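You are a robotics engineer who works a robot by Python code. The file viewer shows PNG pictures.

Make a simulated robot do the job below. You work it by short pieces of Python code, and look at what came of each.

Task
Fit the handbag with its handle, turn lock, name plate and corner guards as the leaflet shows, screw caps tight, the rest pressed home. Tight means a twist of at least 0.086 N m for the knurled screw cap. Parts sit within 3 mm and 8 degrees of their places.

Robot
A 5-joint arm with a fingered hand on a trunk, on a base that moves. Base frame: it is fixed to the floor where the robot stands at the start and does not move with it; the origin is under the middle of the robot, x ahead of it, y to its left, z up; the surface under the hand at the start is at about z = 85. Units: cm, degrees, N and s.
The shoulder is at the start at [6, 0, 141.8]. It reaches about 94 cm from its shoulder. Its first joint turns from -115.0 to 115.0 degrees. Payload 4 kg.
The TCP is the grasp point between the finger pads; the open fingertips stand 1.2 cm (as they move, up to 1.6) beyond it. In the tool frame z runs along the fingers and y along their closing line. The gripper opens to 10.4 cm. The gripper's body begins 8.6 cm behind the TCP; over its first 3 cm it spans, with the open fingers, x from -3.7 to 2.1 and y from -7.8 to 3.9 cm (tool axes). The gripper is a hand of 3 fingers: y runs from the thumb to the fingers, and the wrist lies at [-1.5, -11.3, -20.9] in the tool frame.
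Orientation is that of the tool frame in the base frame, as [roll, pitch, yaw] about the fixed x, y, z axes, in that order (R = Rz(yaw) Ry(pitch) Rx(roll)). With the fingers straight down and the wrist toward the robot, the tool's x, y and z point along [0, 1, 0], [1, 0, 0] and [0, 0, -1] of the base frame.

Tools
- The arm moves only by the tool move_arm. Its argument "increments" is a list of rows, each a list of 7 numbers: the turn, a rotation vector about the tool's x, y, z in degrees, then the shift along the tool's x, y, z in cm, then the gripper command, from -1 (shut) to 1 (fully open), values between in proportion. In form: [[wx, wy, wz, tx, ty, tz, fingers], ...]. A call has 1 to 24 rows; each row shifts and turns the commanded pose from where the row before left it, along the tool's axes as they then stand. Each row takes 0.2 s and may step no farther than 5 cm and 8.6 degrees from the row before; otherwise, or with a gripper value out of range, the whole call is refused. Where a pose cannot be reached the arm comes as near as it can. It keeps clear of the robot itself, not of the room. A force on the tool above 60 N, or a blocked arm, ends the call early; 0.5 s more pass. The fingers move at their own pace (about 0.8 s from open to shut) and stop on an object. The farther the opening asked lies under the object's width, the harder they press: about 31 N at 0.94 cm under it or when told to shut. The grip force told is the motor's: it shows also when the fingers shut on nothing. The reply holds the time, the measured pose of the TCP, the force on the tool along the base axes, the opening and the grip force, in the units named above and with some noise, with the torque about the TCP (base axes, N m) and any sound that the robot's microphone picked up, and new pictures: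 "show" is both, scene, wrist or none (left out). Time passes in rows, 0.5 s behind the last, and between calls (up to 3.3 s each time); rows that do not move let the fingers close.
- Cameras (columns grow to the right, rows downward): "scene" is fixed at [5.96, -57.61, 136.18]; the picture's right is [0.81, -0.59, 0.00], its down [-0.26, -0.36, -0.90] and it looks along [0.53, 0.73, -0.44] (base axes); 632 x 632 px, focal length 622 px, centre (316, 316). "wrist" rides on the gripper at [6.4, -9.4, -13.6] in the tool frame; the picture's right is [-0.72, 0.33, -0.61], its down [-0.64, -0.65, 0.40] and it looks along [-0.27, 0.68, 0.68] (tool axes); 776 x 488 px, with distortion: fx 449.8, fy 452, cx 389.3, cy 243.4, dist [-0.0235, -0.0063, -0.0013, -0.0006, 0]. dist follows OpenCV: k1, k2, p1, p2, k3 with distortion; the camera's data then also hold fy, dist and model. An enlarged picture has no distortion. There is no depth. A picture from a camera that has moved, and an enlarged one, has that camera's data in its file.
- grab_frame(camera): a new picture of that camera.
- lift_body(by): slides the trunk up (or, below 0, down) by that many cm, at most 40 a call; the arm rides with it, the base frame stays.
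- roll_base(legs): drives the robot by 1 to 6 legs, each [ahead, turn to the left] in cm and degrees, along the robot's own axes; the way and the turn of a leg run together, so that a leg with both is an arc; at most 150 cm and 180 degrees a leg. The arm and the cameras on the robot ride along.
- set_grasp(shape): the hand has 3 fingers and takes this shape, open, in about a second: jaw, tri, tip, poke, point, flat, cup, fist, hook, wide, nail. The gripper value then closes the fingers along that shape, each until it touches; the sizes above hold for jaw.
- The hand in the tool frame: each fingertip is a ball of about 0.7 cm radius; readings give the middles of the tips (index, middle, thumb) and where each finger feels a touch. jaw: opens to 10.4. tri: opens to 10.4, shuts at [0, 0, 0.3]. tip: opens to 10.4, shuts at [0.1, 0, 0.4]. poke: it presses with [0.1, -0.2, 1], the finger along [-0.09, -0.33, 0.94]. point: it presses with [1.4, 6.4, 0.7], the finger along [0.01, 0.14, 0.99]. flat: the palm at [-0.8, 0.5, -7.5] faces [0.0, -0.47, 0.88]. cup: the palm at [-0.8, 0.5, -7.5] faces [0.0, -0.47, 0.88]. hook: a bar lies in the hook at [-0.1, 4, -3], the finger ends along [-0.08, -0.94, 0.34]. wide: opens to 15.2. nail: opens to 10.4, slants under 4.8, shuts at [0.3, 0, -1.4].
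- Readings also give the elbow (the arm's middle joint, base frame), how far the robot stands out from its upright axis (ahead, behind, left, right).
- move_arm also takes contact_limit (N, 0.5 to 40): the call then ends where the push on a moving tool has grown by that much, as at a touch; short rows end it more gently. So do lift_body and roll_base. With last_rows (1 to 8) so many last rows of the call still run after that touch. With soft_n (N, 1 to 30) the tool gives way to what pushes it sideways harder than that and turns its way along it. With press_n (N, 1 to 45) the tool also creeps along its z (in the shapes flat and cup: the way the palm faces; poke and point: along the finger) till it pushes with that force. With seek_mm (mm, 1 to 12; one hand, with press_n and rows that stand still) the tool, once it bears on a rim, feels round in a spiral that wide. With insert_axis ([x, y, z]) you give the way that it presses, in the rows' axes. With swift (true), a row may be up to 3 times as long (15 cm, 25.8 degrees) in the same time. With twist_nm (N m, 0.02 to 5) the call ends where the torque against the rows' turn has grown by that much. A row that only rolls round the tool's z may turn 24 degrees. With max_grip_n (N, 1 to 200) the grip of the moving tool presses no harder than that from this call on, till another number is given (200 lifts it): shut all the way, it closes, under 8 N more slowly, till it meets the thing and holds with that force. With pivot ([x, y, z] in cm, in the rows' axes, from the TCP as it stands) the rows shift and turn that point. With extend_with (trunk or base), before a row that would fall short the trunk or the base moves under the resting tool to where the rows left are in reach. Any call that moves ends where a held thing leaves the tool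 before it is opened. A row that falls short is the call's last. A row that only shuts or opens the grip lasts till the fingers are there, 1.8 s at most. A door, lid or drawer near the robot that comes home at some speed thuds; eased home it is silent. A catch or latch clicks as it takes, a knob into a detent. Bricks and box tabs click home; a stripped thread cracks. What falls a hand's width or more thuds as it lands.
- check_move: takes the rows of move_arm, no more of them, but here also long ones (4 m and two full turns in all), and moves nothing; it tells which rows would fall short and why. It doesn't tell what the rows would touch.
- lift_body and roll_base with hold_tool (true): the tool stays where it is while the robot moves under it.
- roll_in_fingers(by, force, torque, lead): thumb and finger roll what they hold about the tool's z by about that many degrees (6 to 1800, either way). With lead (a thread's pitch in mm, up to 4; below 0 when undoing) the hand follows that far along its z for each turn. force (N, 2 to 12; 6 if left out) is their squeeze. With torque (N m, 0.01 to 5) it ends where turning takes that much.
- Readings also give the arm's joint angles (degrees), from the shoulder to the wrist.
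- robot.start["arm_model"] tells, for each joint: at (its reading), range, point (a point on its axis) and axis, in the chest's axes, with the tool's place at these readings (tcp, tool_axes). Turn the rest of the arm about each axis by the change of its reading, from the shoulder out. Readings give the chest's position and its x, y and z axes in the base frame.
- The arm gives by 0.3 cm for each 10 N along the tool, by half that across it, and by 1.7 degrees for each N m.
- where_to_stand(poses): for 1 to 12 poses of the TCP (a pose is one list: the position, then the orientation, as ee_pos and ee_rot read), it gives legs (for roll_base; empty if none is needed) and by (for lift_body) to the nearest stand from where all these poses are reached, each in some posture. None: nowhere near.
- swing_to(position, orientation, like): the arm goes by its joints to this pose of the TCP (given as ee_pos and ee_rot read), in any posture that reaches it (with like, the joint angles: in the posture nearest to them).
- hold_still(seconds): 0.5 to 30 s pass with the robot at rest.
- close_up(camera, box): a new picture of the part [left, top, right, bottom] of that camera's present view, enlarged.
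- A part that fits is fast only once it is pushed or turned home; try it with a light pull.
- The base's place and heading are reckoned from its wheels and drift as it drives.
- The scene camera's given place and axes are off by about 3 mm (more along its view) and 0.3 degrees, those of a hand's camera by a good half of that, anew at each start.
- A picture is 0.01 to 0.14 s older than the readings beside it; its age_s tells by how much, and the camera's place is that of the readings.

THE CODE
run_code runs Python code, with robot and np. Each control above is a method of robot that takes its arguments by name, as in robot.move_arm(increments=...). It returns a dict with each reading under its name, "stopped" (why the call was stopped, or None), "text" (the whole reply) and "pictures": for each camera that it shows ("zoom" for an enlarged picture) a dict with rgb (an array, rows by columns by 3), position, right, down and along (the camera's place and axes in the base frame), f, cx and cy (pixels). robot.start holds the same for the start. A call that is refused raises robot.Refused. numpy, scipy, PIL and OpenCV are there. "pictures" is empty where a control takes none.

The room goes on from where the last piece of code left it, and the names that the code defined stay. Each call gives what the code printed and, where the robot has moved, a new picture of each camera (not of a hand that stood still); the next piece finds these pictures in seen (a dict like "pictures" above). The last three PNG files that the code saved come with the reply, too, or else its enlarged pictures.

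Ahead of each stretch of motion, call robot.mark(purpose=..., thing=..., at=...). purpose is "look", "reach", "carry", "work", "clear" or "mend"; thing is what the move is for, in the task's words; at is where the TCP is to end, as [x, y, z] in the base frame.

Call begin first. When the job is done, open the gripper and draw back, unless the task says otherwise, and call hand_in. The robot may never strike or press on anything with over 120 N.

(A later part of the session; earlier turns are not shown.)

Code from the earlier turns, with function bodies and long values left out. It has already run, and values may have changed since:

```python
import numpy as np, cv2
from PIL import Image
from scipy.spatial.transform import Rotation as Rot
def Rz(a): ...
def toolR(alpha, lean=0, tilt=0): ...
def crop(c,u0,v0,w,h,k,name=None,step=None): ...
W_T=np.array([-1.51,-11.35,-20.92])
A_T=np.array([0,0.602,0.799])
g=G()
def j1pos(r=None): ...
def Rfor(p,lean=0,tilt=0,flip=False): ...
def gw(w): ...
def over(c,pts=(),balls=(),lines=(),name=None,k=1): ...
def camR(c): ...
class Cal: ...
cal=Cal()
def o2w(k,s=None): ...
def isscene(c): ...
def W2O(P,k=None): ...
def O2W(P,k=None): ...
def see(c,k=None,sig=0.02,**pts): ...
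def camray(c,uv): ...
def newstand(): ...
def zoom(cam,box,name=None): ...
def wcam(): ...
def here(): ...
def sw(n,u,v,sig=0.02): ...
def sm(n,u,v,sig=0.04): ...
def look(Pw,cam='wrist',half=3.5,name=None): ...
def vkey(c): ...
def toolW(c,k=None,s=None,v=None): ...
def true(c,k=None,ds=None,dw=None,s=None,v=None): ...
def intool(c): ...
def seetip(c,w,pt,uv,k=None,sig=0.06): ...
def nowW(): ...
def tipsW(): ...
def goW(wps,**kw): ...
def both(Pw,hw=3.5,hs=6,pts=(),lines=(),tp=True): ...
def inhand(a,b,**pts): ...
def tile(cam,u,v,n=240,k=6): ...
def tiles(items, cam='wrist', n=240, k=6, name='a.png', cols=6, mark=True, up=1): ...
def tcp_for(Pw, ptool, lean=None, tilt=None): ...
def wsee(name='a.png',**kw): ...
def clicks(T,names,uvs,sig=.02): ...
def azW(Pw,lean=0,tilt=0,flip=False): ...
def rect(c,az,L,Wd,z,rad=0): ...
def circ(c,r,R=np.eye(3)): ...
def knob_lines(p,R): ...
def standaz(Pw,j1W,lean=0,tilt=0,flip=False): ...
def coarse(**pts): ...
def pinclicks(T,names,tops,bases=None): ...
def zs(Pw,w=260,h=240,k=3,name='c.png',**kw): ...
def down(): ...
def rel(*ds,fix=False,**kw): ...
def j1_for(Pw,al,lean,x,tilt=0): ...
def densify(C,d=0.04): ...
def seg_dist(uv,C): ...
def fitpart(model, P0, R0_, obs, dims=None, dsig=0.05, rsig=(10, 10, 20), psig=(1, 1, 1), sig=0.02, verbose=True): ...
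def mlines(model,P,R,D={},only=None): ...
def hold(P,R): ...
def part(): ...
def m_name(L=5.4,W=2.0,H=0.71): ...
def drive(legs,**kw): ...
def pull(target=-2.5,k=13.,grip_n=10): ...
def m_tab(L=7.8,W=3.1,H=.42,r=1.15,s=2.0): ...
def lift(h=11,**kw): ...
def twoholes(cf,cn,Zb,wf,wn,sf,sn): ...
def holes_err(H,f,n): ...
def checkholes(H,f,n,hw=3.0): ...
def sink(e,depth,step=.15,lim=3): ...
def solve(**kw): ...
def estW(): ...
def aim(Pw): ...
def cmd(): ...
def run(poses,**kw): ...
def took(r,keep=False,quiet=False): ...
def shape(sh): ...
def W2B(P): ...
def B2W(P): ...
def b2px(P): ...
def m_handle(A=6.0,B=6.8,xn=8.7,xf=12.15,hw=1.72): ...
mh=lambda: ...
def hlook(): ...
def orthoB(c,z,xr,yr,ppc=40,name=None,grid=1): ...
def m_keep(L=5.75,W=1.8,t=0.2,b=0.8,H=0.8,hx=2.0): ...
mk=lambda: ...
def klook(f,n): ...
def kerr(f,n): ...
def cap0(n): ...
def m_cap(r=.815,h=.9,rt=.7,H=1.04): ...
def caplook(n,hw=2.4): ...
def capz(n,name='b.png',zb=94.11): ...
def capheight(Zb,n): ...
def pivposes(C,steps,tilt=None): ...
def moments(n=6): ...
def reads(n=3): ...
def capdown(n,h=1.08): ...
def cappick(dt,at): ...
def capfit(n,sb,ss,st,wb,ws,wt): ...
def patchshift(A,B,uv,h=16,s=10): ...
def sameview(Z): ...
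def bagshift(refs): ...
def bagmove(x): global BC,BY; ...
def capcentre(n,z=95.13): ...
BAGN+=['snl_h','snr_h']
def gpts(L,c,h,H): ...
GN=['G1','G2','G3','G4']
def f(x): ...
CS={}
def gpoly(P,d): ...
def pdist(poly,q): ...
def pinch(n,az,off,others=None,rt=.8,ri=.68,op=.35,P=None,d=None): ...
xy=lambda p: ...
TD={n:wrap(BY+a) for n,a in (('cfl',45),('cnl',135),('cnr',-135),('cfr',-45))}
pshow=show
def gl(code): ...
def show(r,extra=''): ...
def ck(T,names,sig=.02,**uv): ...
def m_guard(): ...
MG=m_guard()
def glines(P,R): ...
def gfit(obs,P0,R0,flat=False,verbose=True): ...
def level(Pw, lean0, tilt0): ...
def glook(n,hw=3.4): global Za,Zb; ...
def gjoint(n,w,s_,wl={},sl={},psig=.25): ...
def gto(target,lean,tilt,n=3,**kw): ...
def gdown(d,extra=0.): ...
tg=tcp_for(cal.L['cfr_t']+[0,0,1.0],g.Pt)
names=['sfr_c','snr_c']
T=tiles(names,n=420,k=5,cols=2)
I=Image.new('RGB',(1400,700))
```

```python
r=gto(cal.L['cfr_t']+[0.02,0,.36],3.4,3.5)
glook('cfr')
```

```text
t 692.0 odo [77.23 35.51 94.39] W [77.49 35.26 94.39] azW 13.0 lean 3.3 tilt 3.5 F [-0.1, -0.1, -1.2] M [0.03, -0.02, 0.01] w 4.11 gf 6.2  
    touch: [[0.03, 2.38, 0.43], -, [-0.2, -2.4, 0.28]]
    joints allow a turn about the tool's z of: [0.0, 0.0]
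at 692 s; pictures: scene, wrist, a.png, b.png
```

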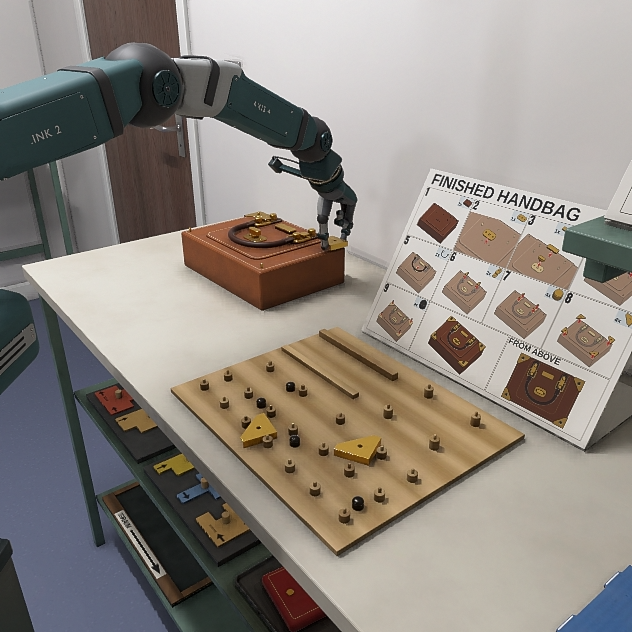

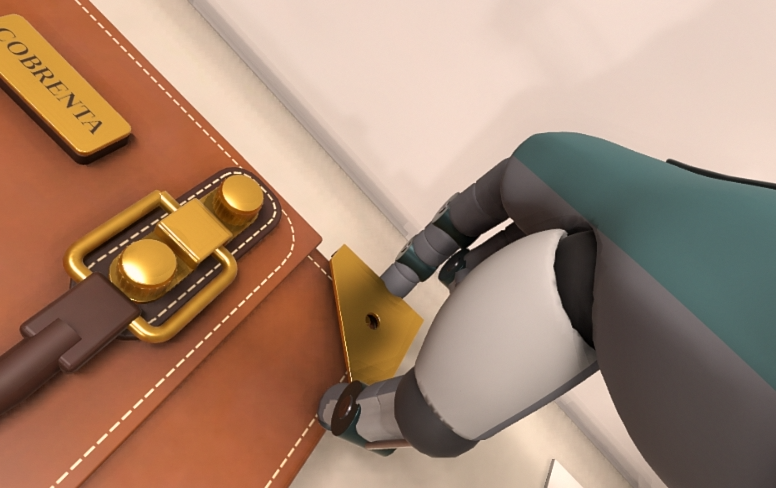

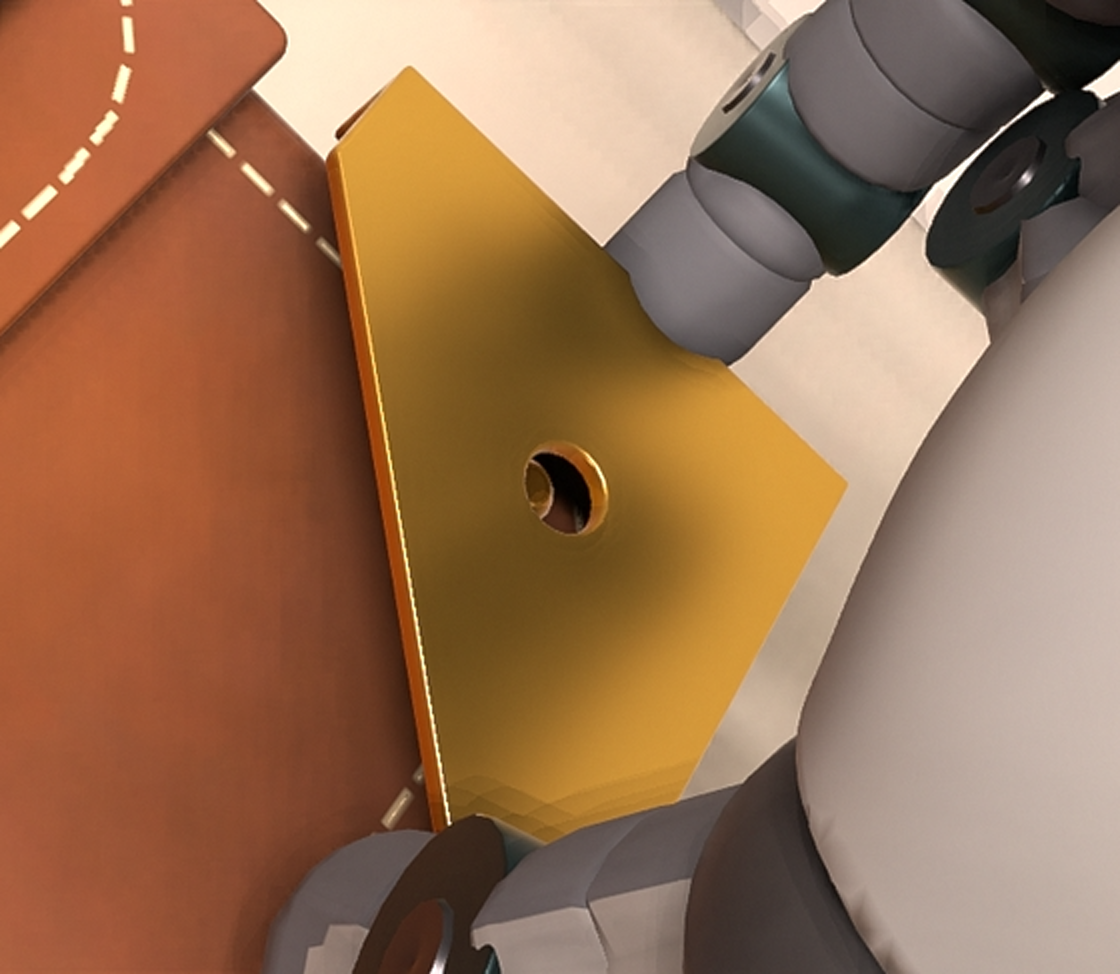

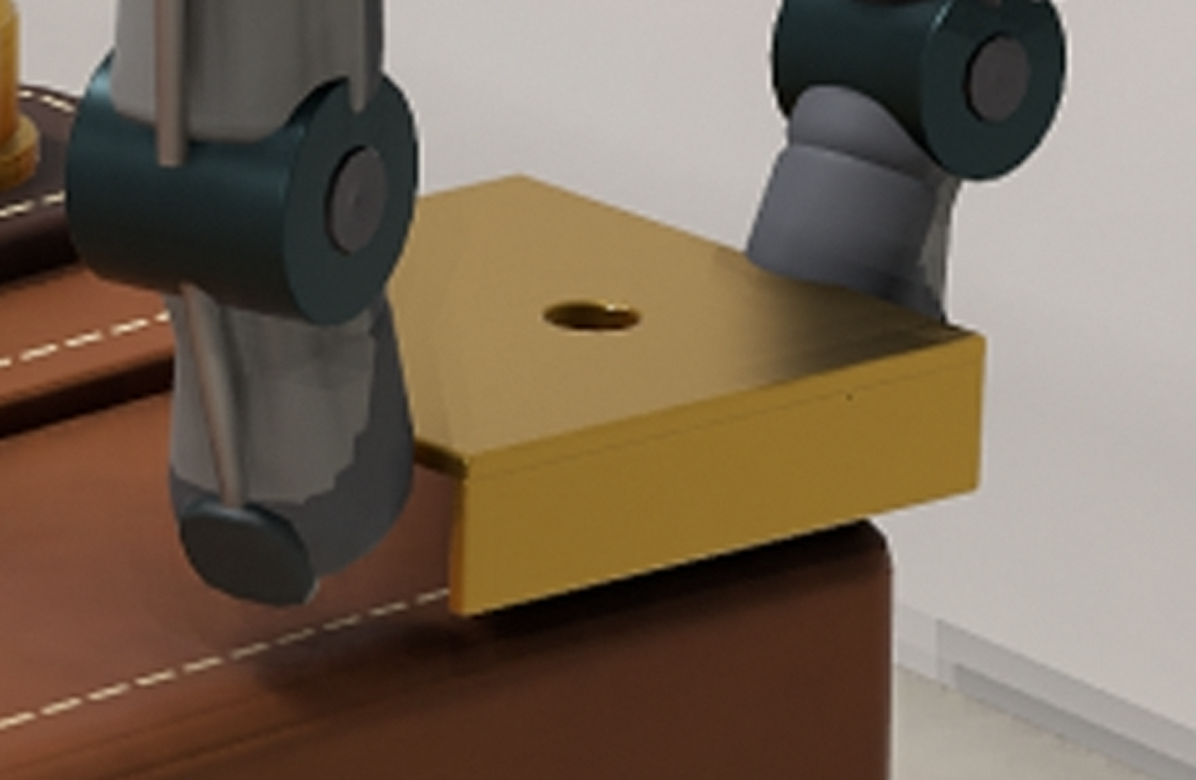

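```python
Pg,Rg,e=gjoint('cfr',dict(C=(848,484),A1=(411,65),A2=(339,153),O=(567,487),eB=[(678,797),(761,640)],hyp=[(448,818)]),
   dict(C=(986,337),Cb=(977,490),B1=(467,458),B1b=(464,616),O=(592,316),A1=(522,174)),wl=dict(cfr_t=(535,487)),psig=.15)
print(level(cal.L['cfr_t'],3,0))
```

```text
guard [77.74  35.436 94.477] rpy [ -3.    1.6 -40.1] want yaw -41.7 rms 0.014 max 0.033 sd [0.03 0.03 0.03 0.28 0.24 0.19] hand off [-0.18 -0.01  0.08] in hand [0.3  0.43 0.  ]
 to pin [ 0.071  0.089 -0.427]
(array([3.848, 0.127]), np.float64(-40.034790272526614))
at 692 s; pictures: a.png, b.png
```

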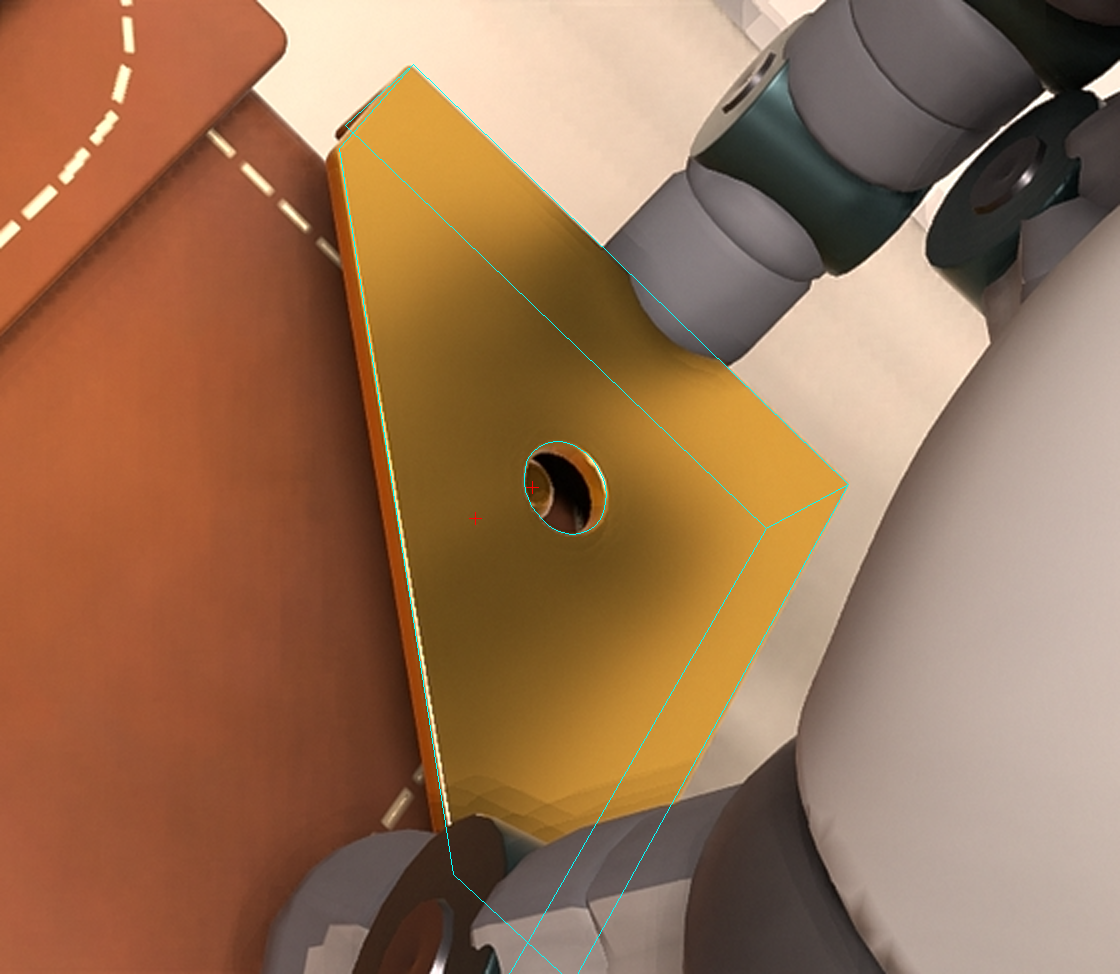

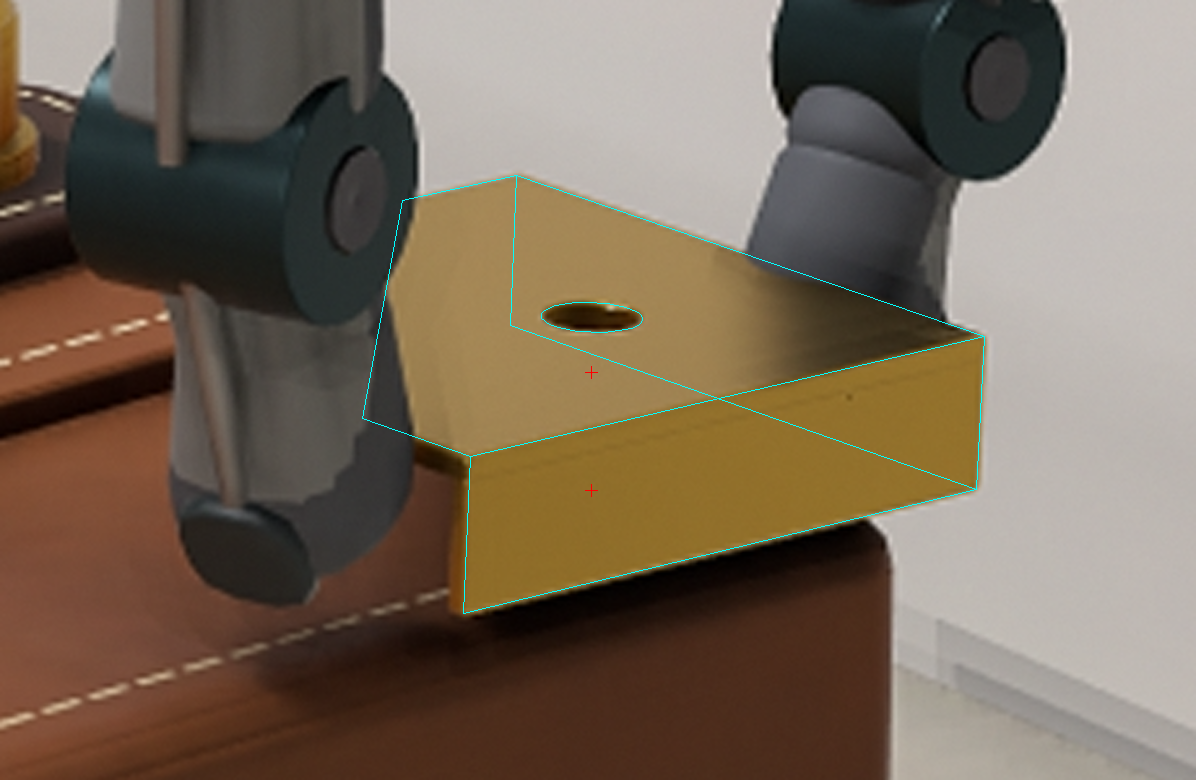

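```python
def gseat(n,lean,tilt,dxy=(0,0),depth=1.0):
    p0,_=nowW(); p0=p0+g.hoff; g.hoff=np.zeros(3); g.lean,g.tilt=float(lean),float(tilt)
    tg=tcp_for(cal.L[n+'_t']+[dxy[0],dxy[1],0],g.Pt); A,_=o2w(cal.k); pc=cmd()[0]; d=A.T@(tg-p0)
    zs_=[-.05]+list(-.05-np.arange(1,8)*depth/7)
    poses=[(pc+[d[0],d[1],z],Rfor(pc+[d[0],d[1],z],lean,tilt,g.flip)) for z in zs_]
    return run(poses,grip=-1,max_grip_n=6,contact_limit=2)
r=gseat('cfr',4.5,3.5,(0.01,-.01))
glook('cfr')
```

```text
t 693.3 odo [77.52 35.63 94.54] W [77.77 35.38 94.54] azW 11.2 lean 4.5 tilt 3.3 F [3.5, -0.2, 1.9] M [0.0, -0.03, -0.01] w 3.43 gf 6.1 STOP: stopped in row 4: the force on the tool changed by as much as was asked; the commanded pose now lies on the row's line, as far along as the tool got 
    touch: [[-0.01, 2.18, 0.48], -, [-0.46, -2.39, 1.15]]
    joints allow a turn about the tool's z of: [0.0, 0.0]
    stopped in row 4: the force on the tool changed by as much as was asked; the commanded pose now lies on the row's line, as far along as the tool got
at 693 s; pictures: scene, wrist, a.png, b.png
```

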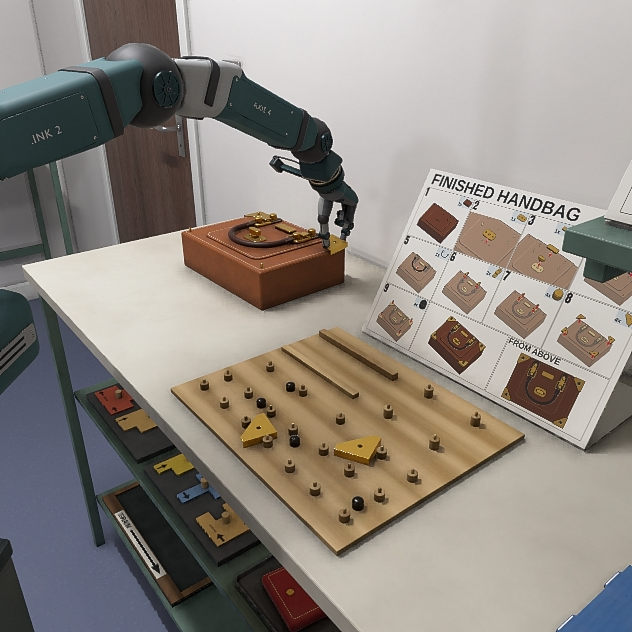

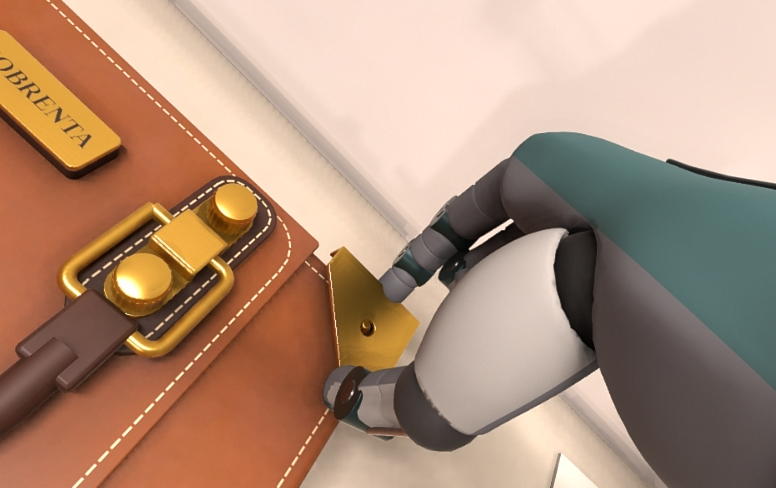

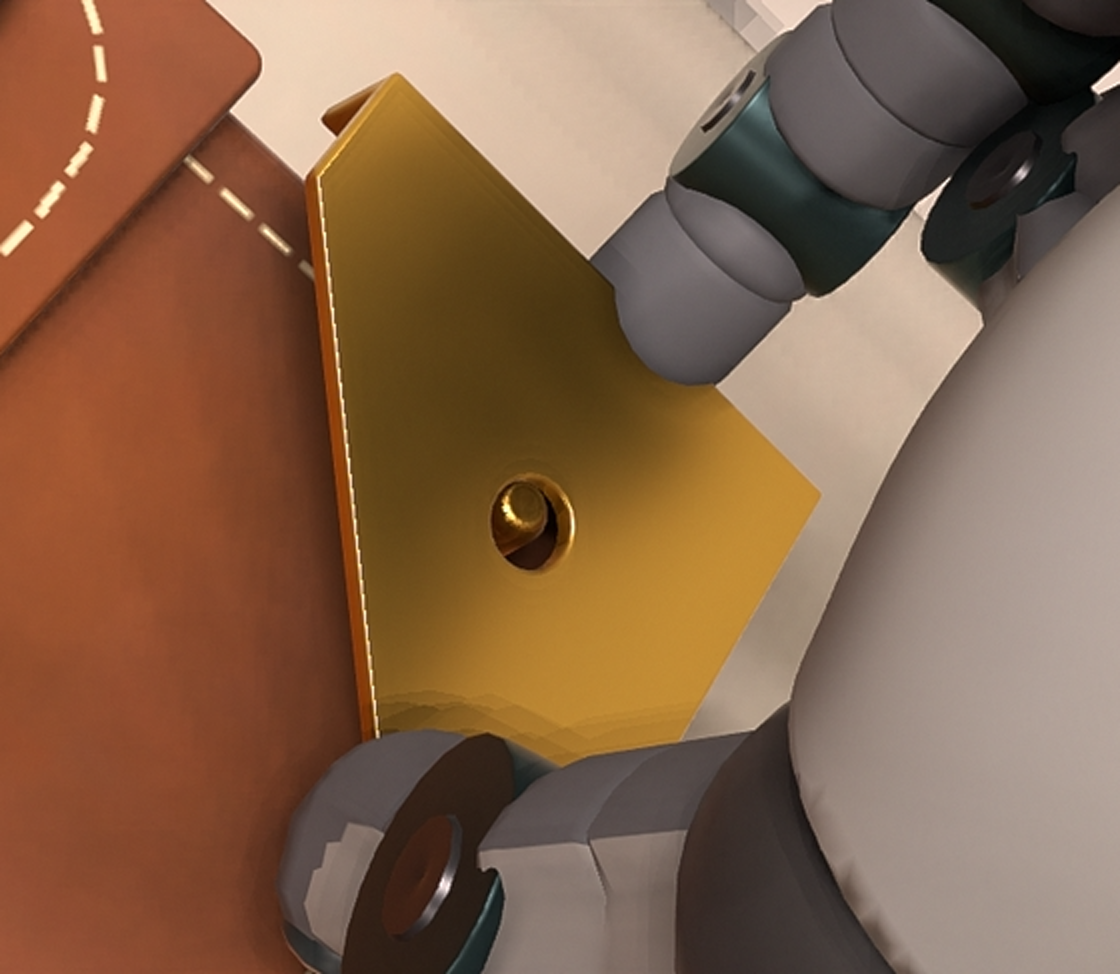

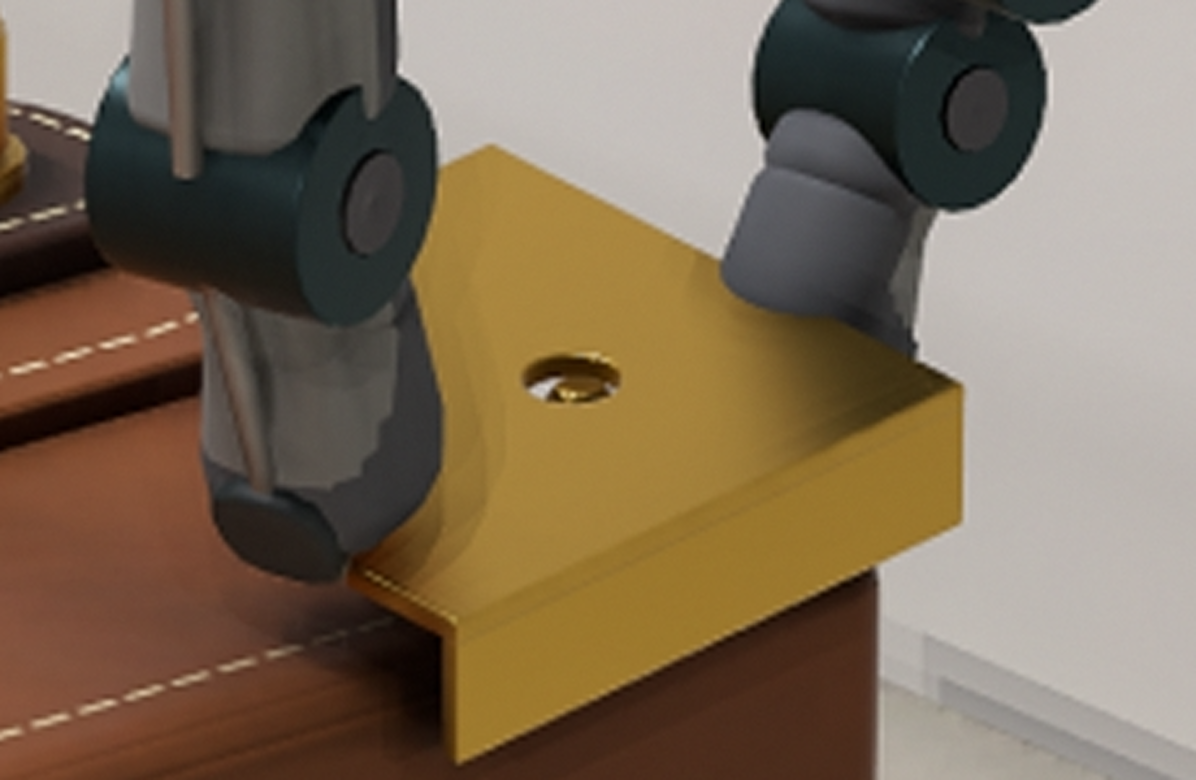

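```python
Pg,Rg,e=gjoint('cfr',dict(C=(821,494),A1=(397,72),A2=(318,176),O=(533,522),eB=[(683,737),(750,620)],hyp=[(378,730)]),
   dict(C=(963,383),Cb=(963,522),B1=(458,623),B1b=(459,766),O=(572,379),A1=(492,144)),wl=dict(cfr_t=(525,502)),sl=dict(cfr_t=(577,385)),psig=.3)
for k in ['A1b','Cb','B1b','B2','B1','A2']: print(k,W2B(Pg+Rg@MG[k]).round(2))
print(W2B(cal.L['cfr_t']),Rg.T@(cal.L['cfr_t']-Pg), g.st['fingertips'])
```

```text
guard [77.671 35.41  94.169] rpy [  9.2  -0.3 -38.9] want yaw -41.7 rms 0.012 max 0.029 sd [0.03 0.02 0.03 0.32 0.28 0.21] hand off [-0.16 -0.09 -0.05] in hand [0.23 0.24 0.3 ]
 to pin [ 0.14   0.115 -0.119]
A1b [ 10.51 -10.51  93.64]
Cb [ 10.77 -15.1   93.13]
B1b [  6.18 -15.3   92.59]
B2 [  6.   -14.38  93.76]
B1 [  6.06 -15.42  93.64]
A2 [  9.35 -10.68  94.57]
[  8.855 -13.361  94.05 ] [ 0.036  0.156 -0.146] [[-0.03, 2.53, 0.42], [-0.86, -0.28, -5.9], [0.03, -2.39, 0.26]]
at 693 s; pictures: a.png, b.png
```

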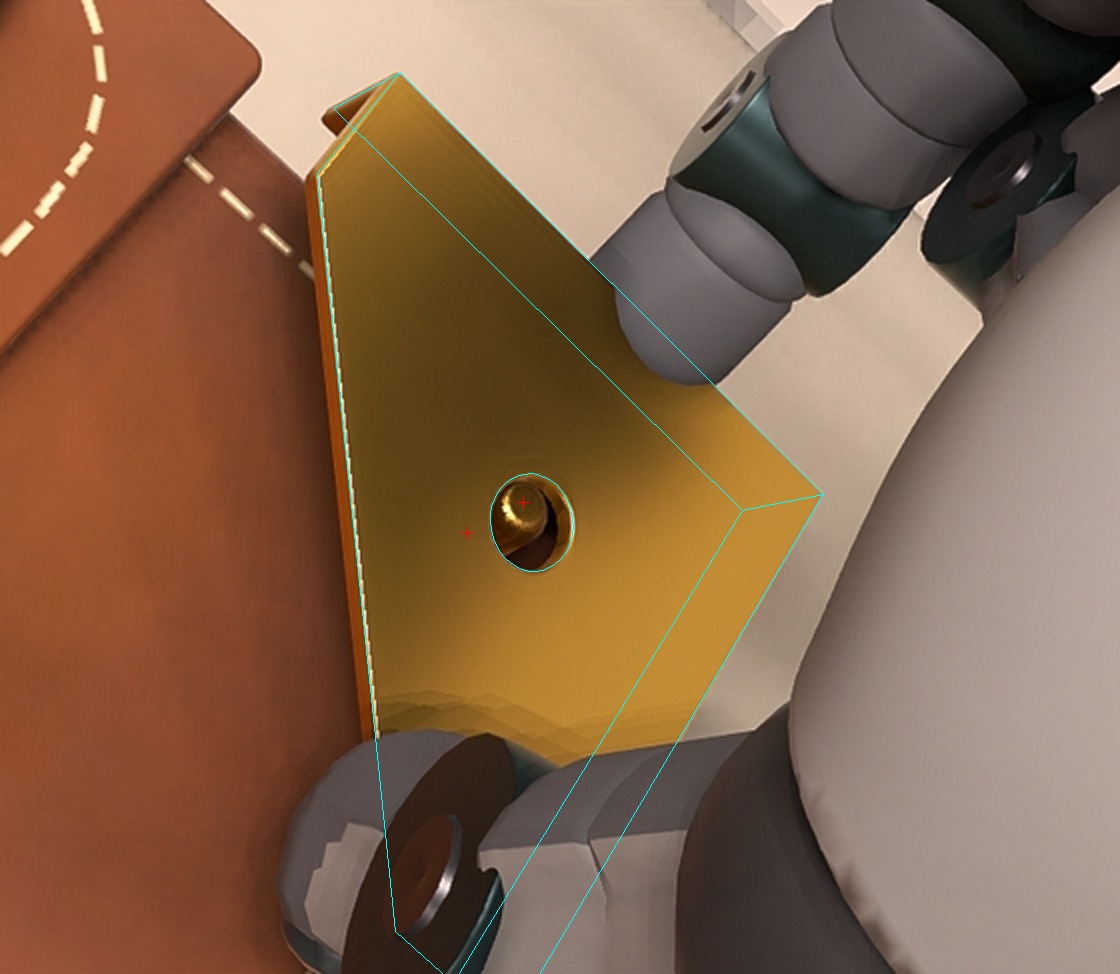

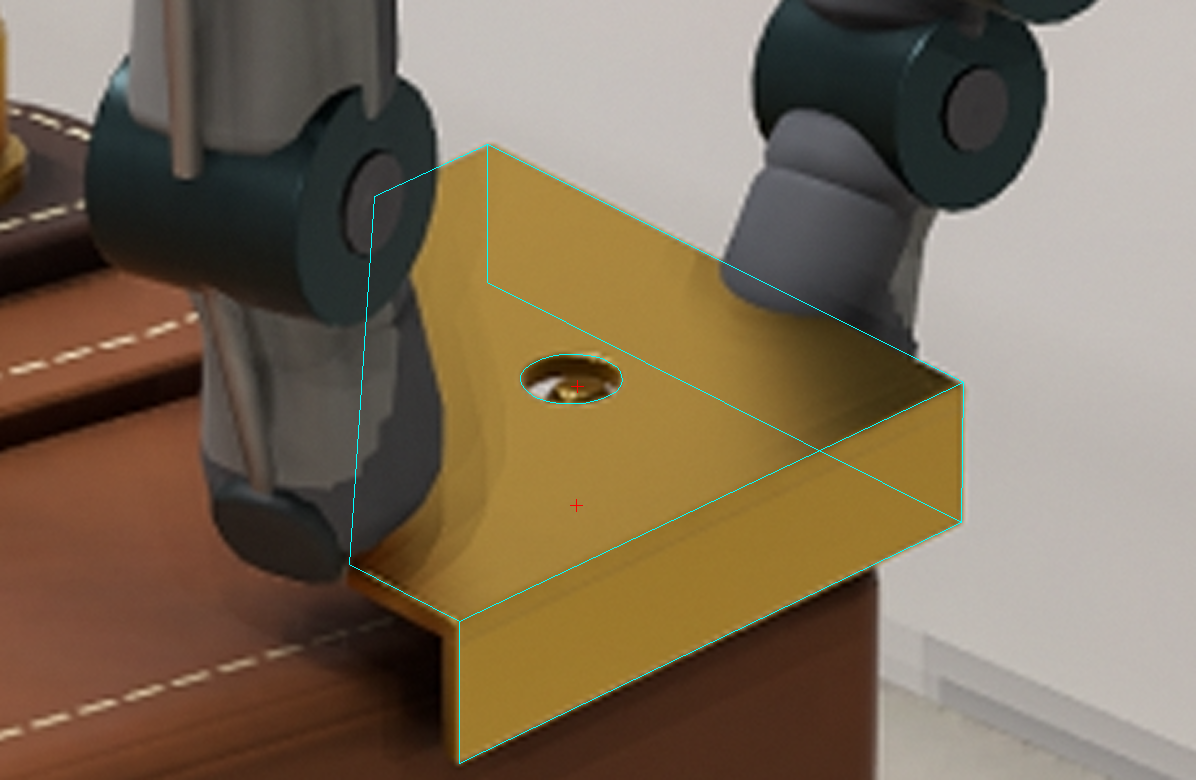

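```python
robot.mark(purpose="mend",thing="corner guard",at=[77.6,35.7,94.2])
p0,_=nowW(); p0=p0+g.hoff; g.hoff=np.zeros(3); g.lean,g.tilt=5.8,4.0
tg=tcp_for(cal.L['cfr_t']+[0,0,0.12],g.Pt); A,_=o2w(cal.k); pc=here()[0]; d=A.T@(tg-p0); print(d,cmd()[0]-pc)
g.cmd=None
poses=[(pc+[d[0]*f_,d[1]*f_,z],Rfor(pc+[d[0]*f_,d[1]*f_,z],le_,g.tilt)) for f_,z,le_ in ((.6,0,5.2),(.8,-.1,5.8),(.8,-.22,5.8),(.8,-.33,5.8),(.8,-.33,5.8))]
r=run(poses,grip=-1,max_grip_n=4)
glook('cfr')
```

```text
[ 0.135  0.114 -0.002] [0. 0. 0.]
t 694.6 odo [77.59 35.59 94.09] W [77.84 35.34 94.09] azW 9.3 lean 5.7 tilt 4.0 F [2.1, -0.1, 0.4] M [-0.01, 0.02, 0.0] w 3.57 gf 4.1  
    touch: [[-0.02, 2.14, 0.52], -, [-0.43, -2.38, 0.99]]
    joints allow a turn about the tool's z of: [0.0, 0.0]
at 695 s; pictures: scene, wrist, a.png, b.png
```

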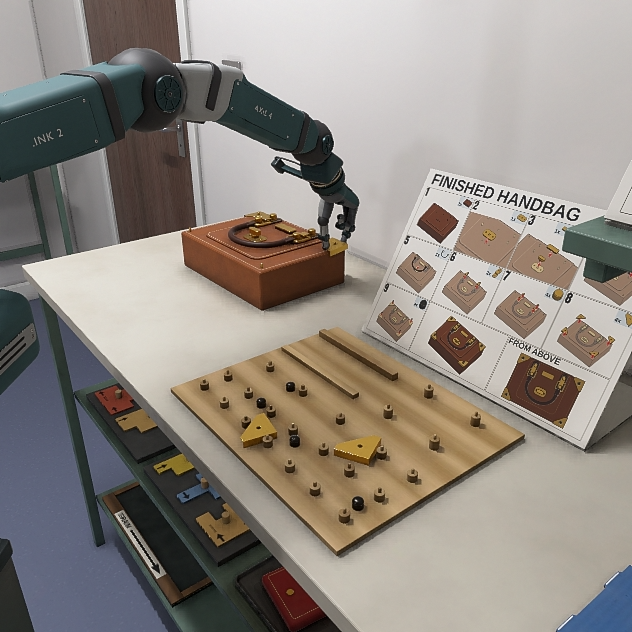

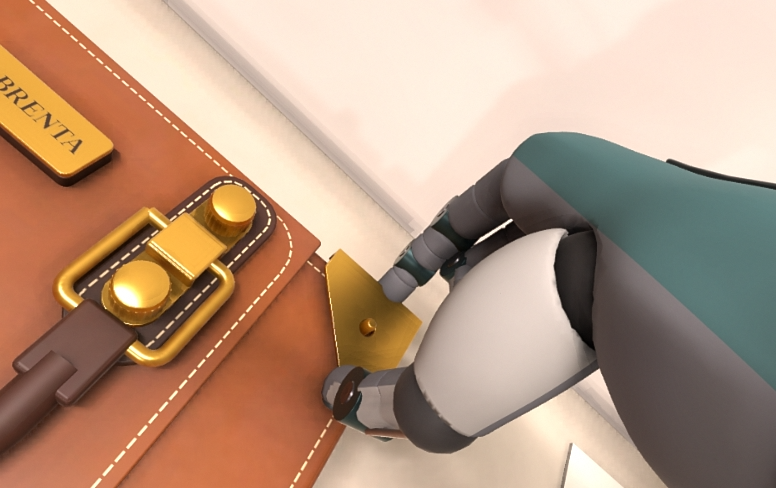

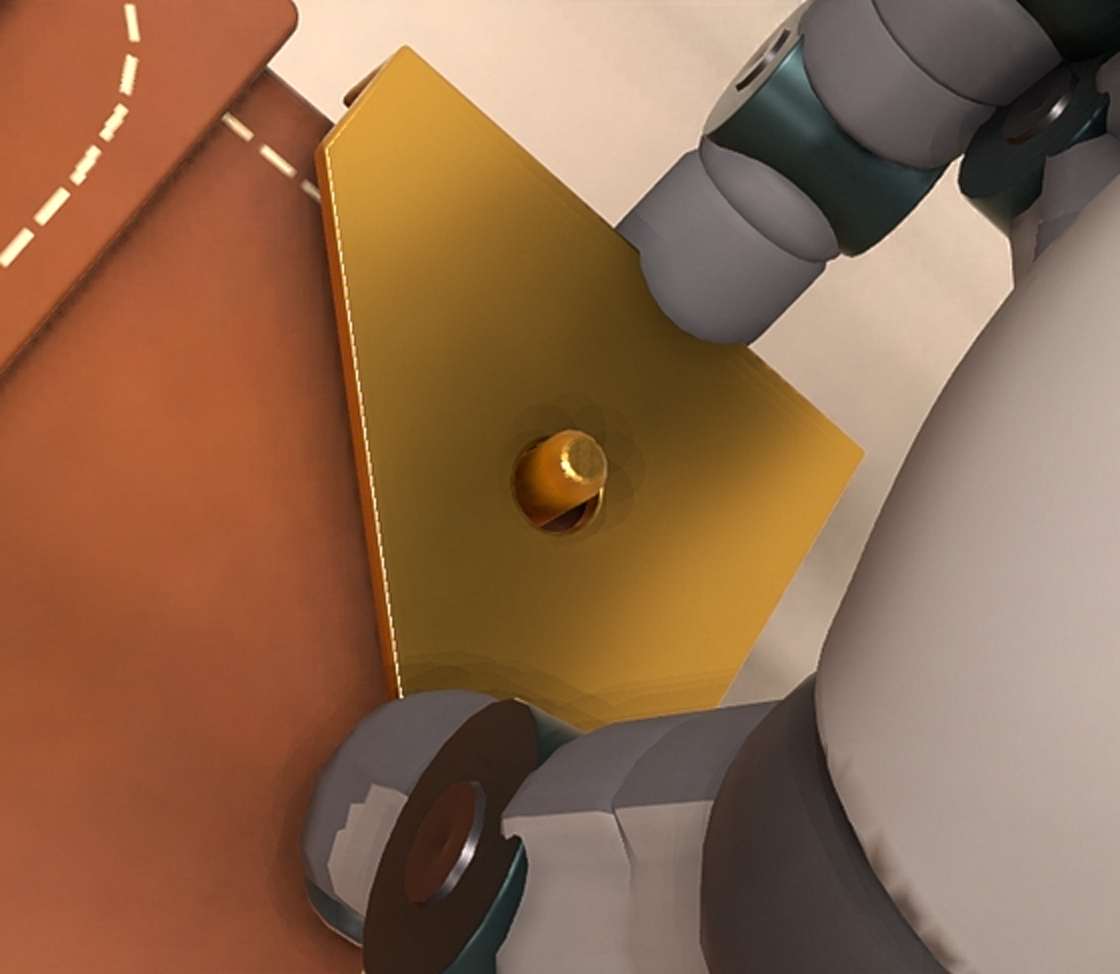

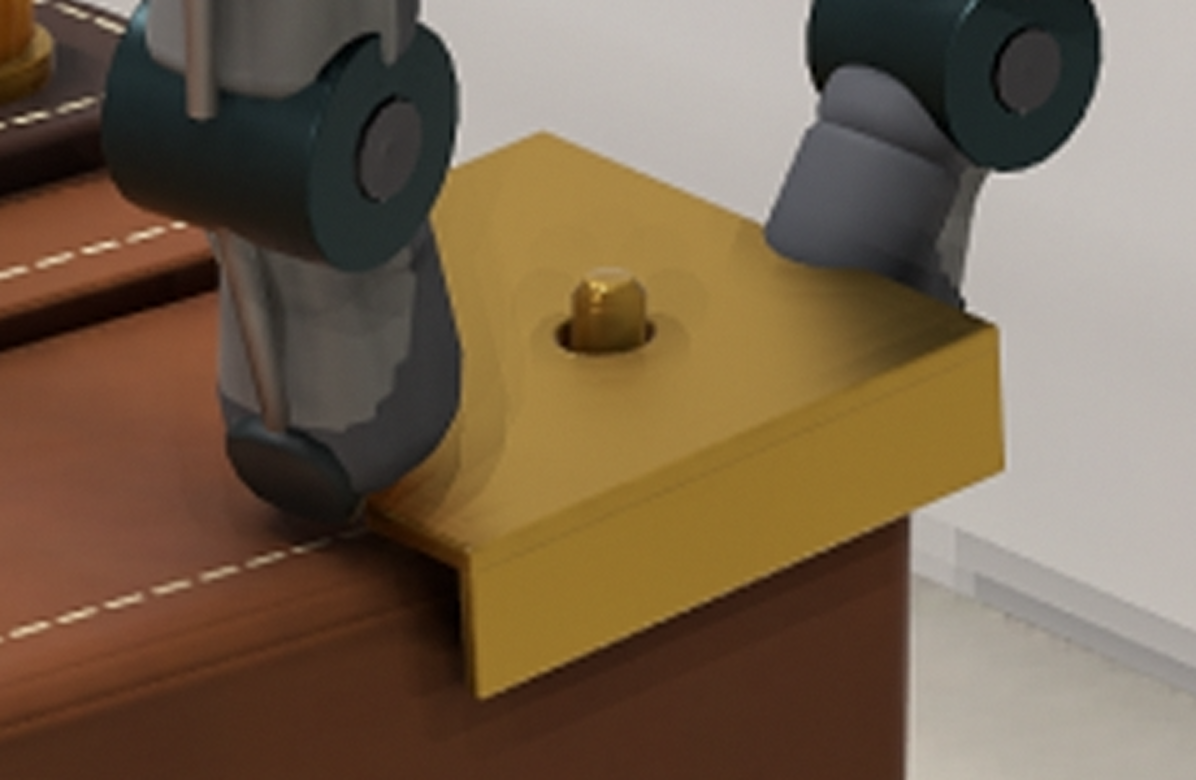

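```python
robot.mark(purpose="clear",thing="corner guard",at=[77.6,35.6,95.0])
r=rel([0,0,0],[0,0,.05],[0,0,.25],[0,0,.5],grip=gw(5.3),max_grip_n=6)
Zs=zs(cal.L['cfr_b'],w=460,h=300,k=2.6,name='b.png',lines=glines(cal.L['cfr_b']+[0,0,.16],Rz(TD['cfr'])))
Za=look(cal.L['cfr_b'],'wrist',4.2); over(true(Za),lines=glines(cal.L['cfr_b']+[0,0,.16],Rz(TD['cfr'])),name='a.png',k=1.6)
```

```text
t 696.8 odo [77.46 35.64 94.88] W [77.71 35.39 94.88] azW 9.3 lean 5.7 tilt 4.0 F [0.3, 0.3, 1.1] M [-0.01, 0.02, 0.0] w 5.25 gf 0.0  
    joints allow a turn about the tool's z of: [0.0, 0.0]
at 697 s; pictures: scene, wrist, b.png, a.png
```

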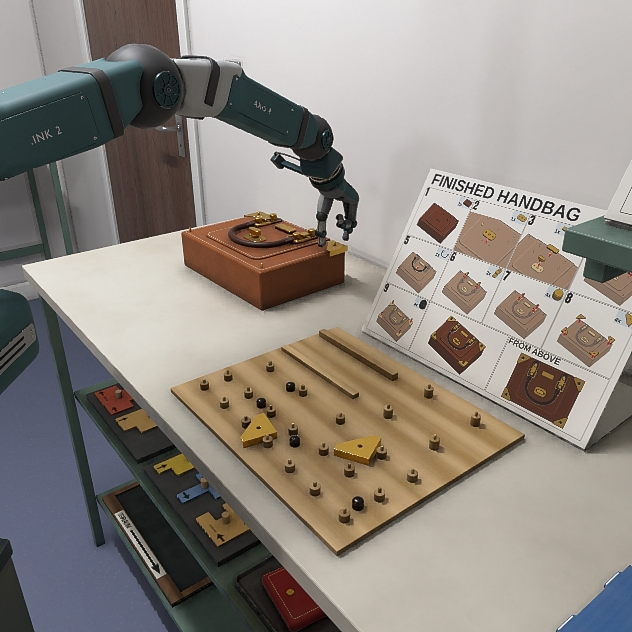

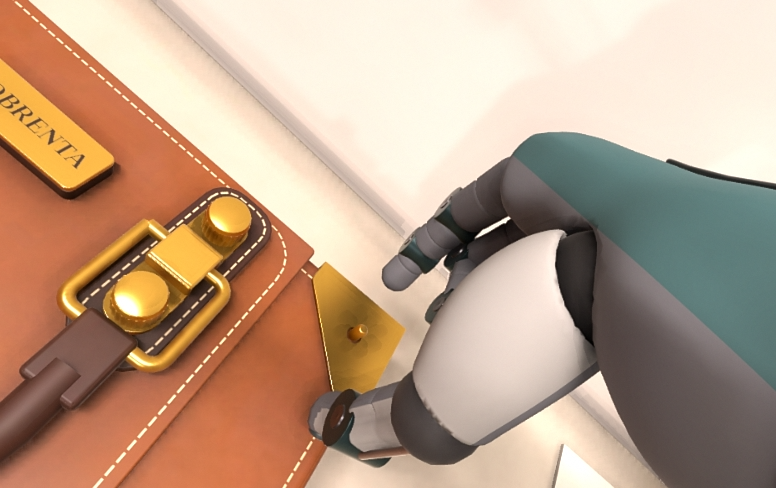

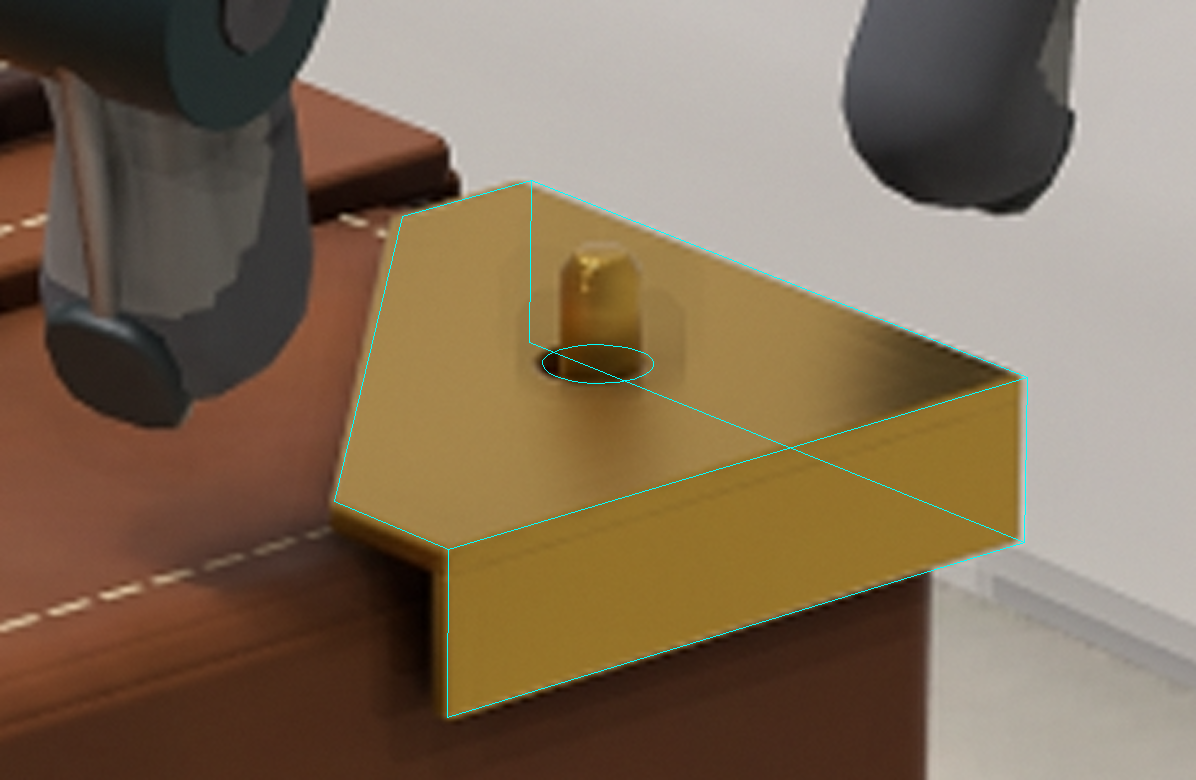

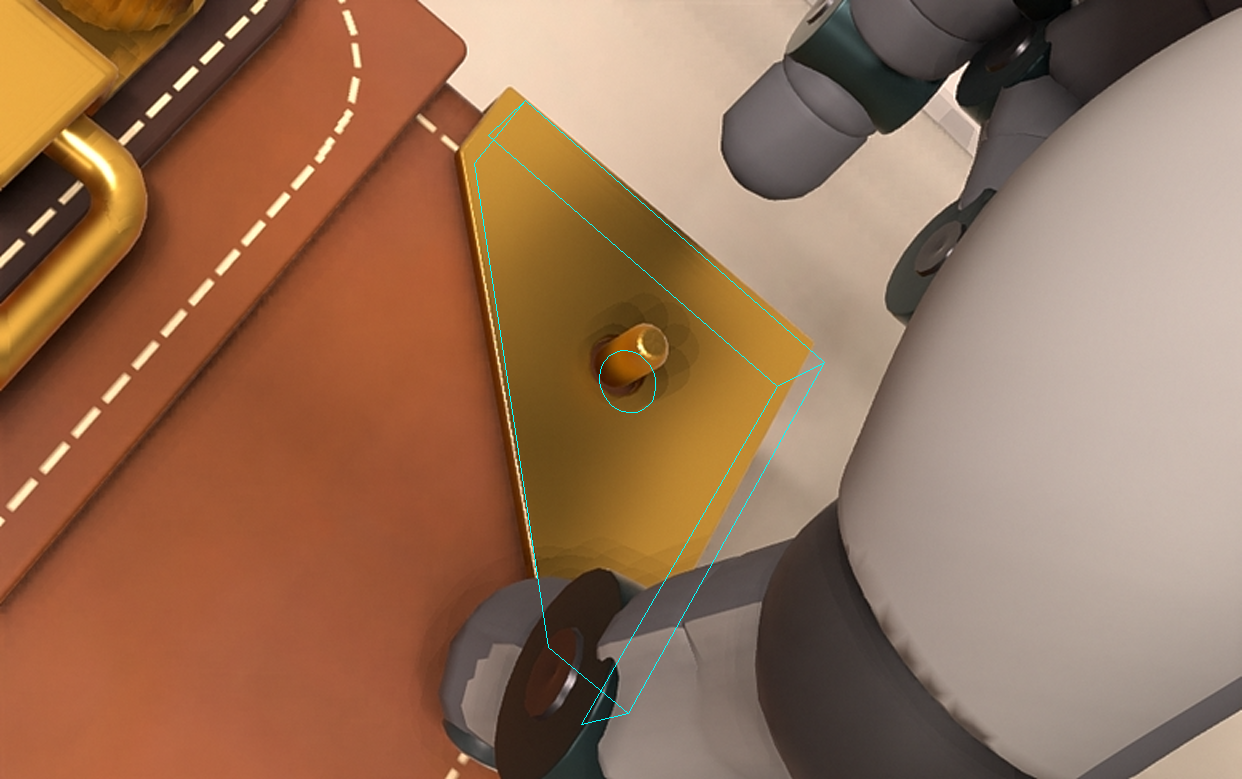

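```python
GN.remove('G4')
RB=toolR(0,0,0); PS0=np.degrees(np.arctan2(A_T[1],A_T[2])); AU=A_T/np.linalg.norm(A_T)
def Rpq(p,psi,q7):
    j1=j1pos(); b=np.degrees(np.arctan2(p[1]-j1[1],p[0]-j1[0]))
    M=Rot.from_rotvec([0,-(psi-PS0),0],degrees=True).as_matrix()@RB@Rot.from_rotvec(AU*q7,degrees=True).as_matrix()
    for i in range(12):
        w=p+Rz(b)@M@W_T; b=np.degrees(np.arctan2(w[1]-j1[1],w[0]-j1[0]))
    return Rz(b)@M
def pq(p,R):
    j1=j1pos(); w=p+R@W_T; b=np.degrees(np.arctan2(w[1]-j1[1],w[0]-j1[0])); M=Rz(-b)@R; a=M@AU
    psi=np.degrees(np.arctan2(a[0],-a[2])); Q=(Rot.from_rotvec([0,-(psi-PS0),0],degrees=True).as_matrix()@RB).T@M
    return psi,np.dot(Rot.from_matrix(Q).as_rotvec(degrees=True),AU)
def flipplan(P,s0,s1,end,step=3.2,ang=7.4):
    # P: way points (odo); the roll runs between the fractions s0..s1 of the way; end=(lean,tilt,flip)
    from scipy.interpolate import make_interp_spline
    p0,R0_=cmd(); K=np.array([p0]+list(P)); pts=K
    for i in range(3): pts=np.vstack([pts[:1]]+[[.75*a+.25*b,.25*a+.75*b] for a,b in zip(pts[:-1],pts[1:])]+[pts[-1:]])
    sl=np.r_[0,np.cumsum(np.linalg.norm(np.diff(pts,axis=0),axis=1))]; sl/=sl[-1]; t=np.linspace(0,1,600)
    pp=np.stack([np.interp(t,sl,pts[:,i]) for i in range(3)],1)
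    a0=pq(p0,R0_); a1=pq(K[-1],Rfor(K[-1],*end)); u=np.clip((t-s0)/(s1-s0),0,1); u=.5*u+.5*(u*u*(3-2*u))
    q=a0[1]+(a1[1]-a0[1])*u; best=lambda q: np.degrees(np.arctan(np.tan(np.radians(PS0))*np.cos(np.radians(q))))
    ps=best(q)+(a0[0]-best(a0[1]))*(1-u)+(a1[0]-best(a1[1]))*u
    Rs=Rot.from_matrix([Rpq(p,a,b) for p,a,b in zip(pp,ps,q)])
    ds=np.maximum(np.linalg.norm(np.diff(pp,axis=0),axis=1)/step,np.degrees((Rs[:-1].inv()*Rs[1:]).magnitude())/ang); Sx=np.r_[0,np.cumsum(ds)]
    n=int(np.ceil(Sx[-1]+1.7)); w=np.ones(n); w[0]=w[-1]=.35; w[1]=w[-2]=.8; sv=np.cumsum(w)/w.sum()*Sx[-1]
    ti=np.interp(sv,Sx,t); out=[]
    for x in ti:
        p=np.array([np.interp(x,t,pp[:,i]) for i in range(3)]); out.append((p,Rpq(p,np.interp(x,t,ps),np.interp(x,t,q))))
    print('rows',n,'start',np.round(a0,1),'end',np.round(a1,1)); return out
print(pq(*cmd()),g.st['joint angles'],[j['range'] for j in robot.start['arm_model']['joints']] if 'joints' in robot.start['arm_model'] else robot.start['arm_model'])
for le in (-8,-11,-13,-15):
    az=azW(np.array([38.6,.3,87.3]),le,0,True)
    for off in (.15,.3): pr=pshow('G1',az,off,op=.3)
```

```text
(np.float64(33.42258026413518), np.float64(10.540057484811596)) [32.2, 70.9, 0.0, 43.4, 0.0, 32.3, 10.3] {'at': [-2.36, 96.55, 0.0, 133.38, 0.0, -115.17, 3.33], 'range': [[-112.0, 112.0], [-18.0, 155.0], [0.0, 0.0], [2.0, 147.0], [0.0, 0.0], [-115.0, 115.0], [-172.0, 172.0]], 'point': [[6.0, -0.01, -9.99], [6.0, -0.01, 0.01], [16.1, 0.4, -1.15], [39.26, 1.36, -7.58], [32.98, 1.1, -17.74], [14.54, 0.34, -33.26], [20.89, 0.6, -36.2]], 'axis': [[0.0, 0.0001, -1.0], [-0.0411, 0.9992, 0.0001], [0.0, 0.0, 0.0], [-0.0411, 0.9992, 0.0001], [0.0, 0.0, 0.0], [-0.0411, 0.9992, 0.0001], [0.9073, 0.0374, -0.4189]], 'slides': [False, False, False, False,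 False, False, False], 'tcp': [34.39, 2.87, -46.24], 'tool_axes': [[-0.0168, 0.9985, 0.0528], [0.8816, -0.0101, 0.4718], [0.4717, 0.0544, -0.8801]]}
  az 175.8 rho 128.9 off 0.15 idx clipB 0.01 th legA 0.37 ang  8  8 com -0.12 w 4.66 cl 2.84 pb 0.58 pc [38.047  0.138]
  az 175.8 rho 128.9 off 0.30 idx clipB 0.15 th legA 0.33 ang  8  8 com -0.27 w 4.66 cl 2.78 pb 0.47 pc [38.02 -0.01]
  az 179.0 rho 125.7 off 0.15 idx clipB 0.21 th legA 0.39 ang 12 12 com -0.10 w 4.71 cl 2.76 pb 0.70 pc [38.04  0.1 ]
  az 179.0 rho 125.7 off 0.30 idx clipB 0.36 th legA 0.36 ang 12 12 com -0.25 w 4.71 cl 2.70 pb 0.58 pc [38.013 -0.05 ]
  az -178.9 rho 123.6 off 0.15 idx clipB 0.35 th legA 0.41 ang 15 15 com -0.09 w 4.75 cl 2.70 pb 0.78 pc [38.036  0.074]
  az -178.9 rho 123.6 off 0.30 idx clipB 0.49 th legA 0.38 ang 15 15 com -0.24 w 4.75 cl 2.65 pb 0.66 pc [38.009 -0.076]
  az -176.9 rho 121.6 off 0.15 idx clipB 0.48 th legA 0.43 ang 17 17 com -0.08 w 4.80 cl 2.66 pb 0.86 pc [38.031  0.049]
  az -176.9 rho 121.6 off 0.30 idx clipB 0.62 th legA 0.40 ang 17 17 com -0.23 w 4.80 cl 2.61 pb 0.74 pc [38.004 -0.103]
at 697 s; pictures: none, as the robot has not moved
```

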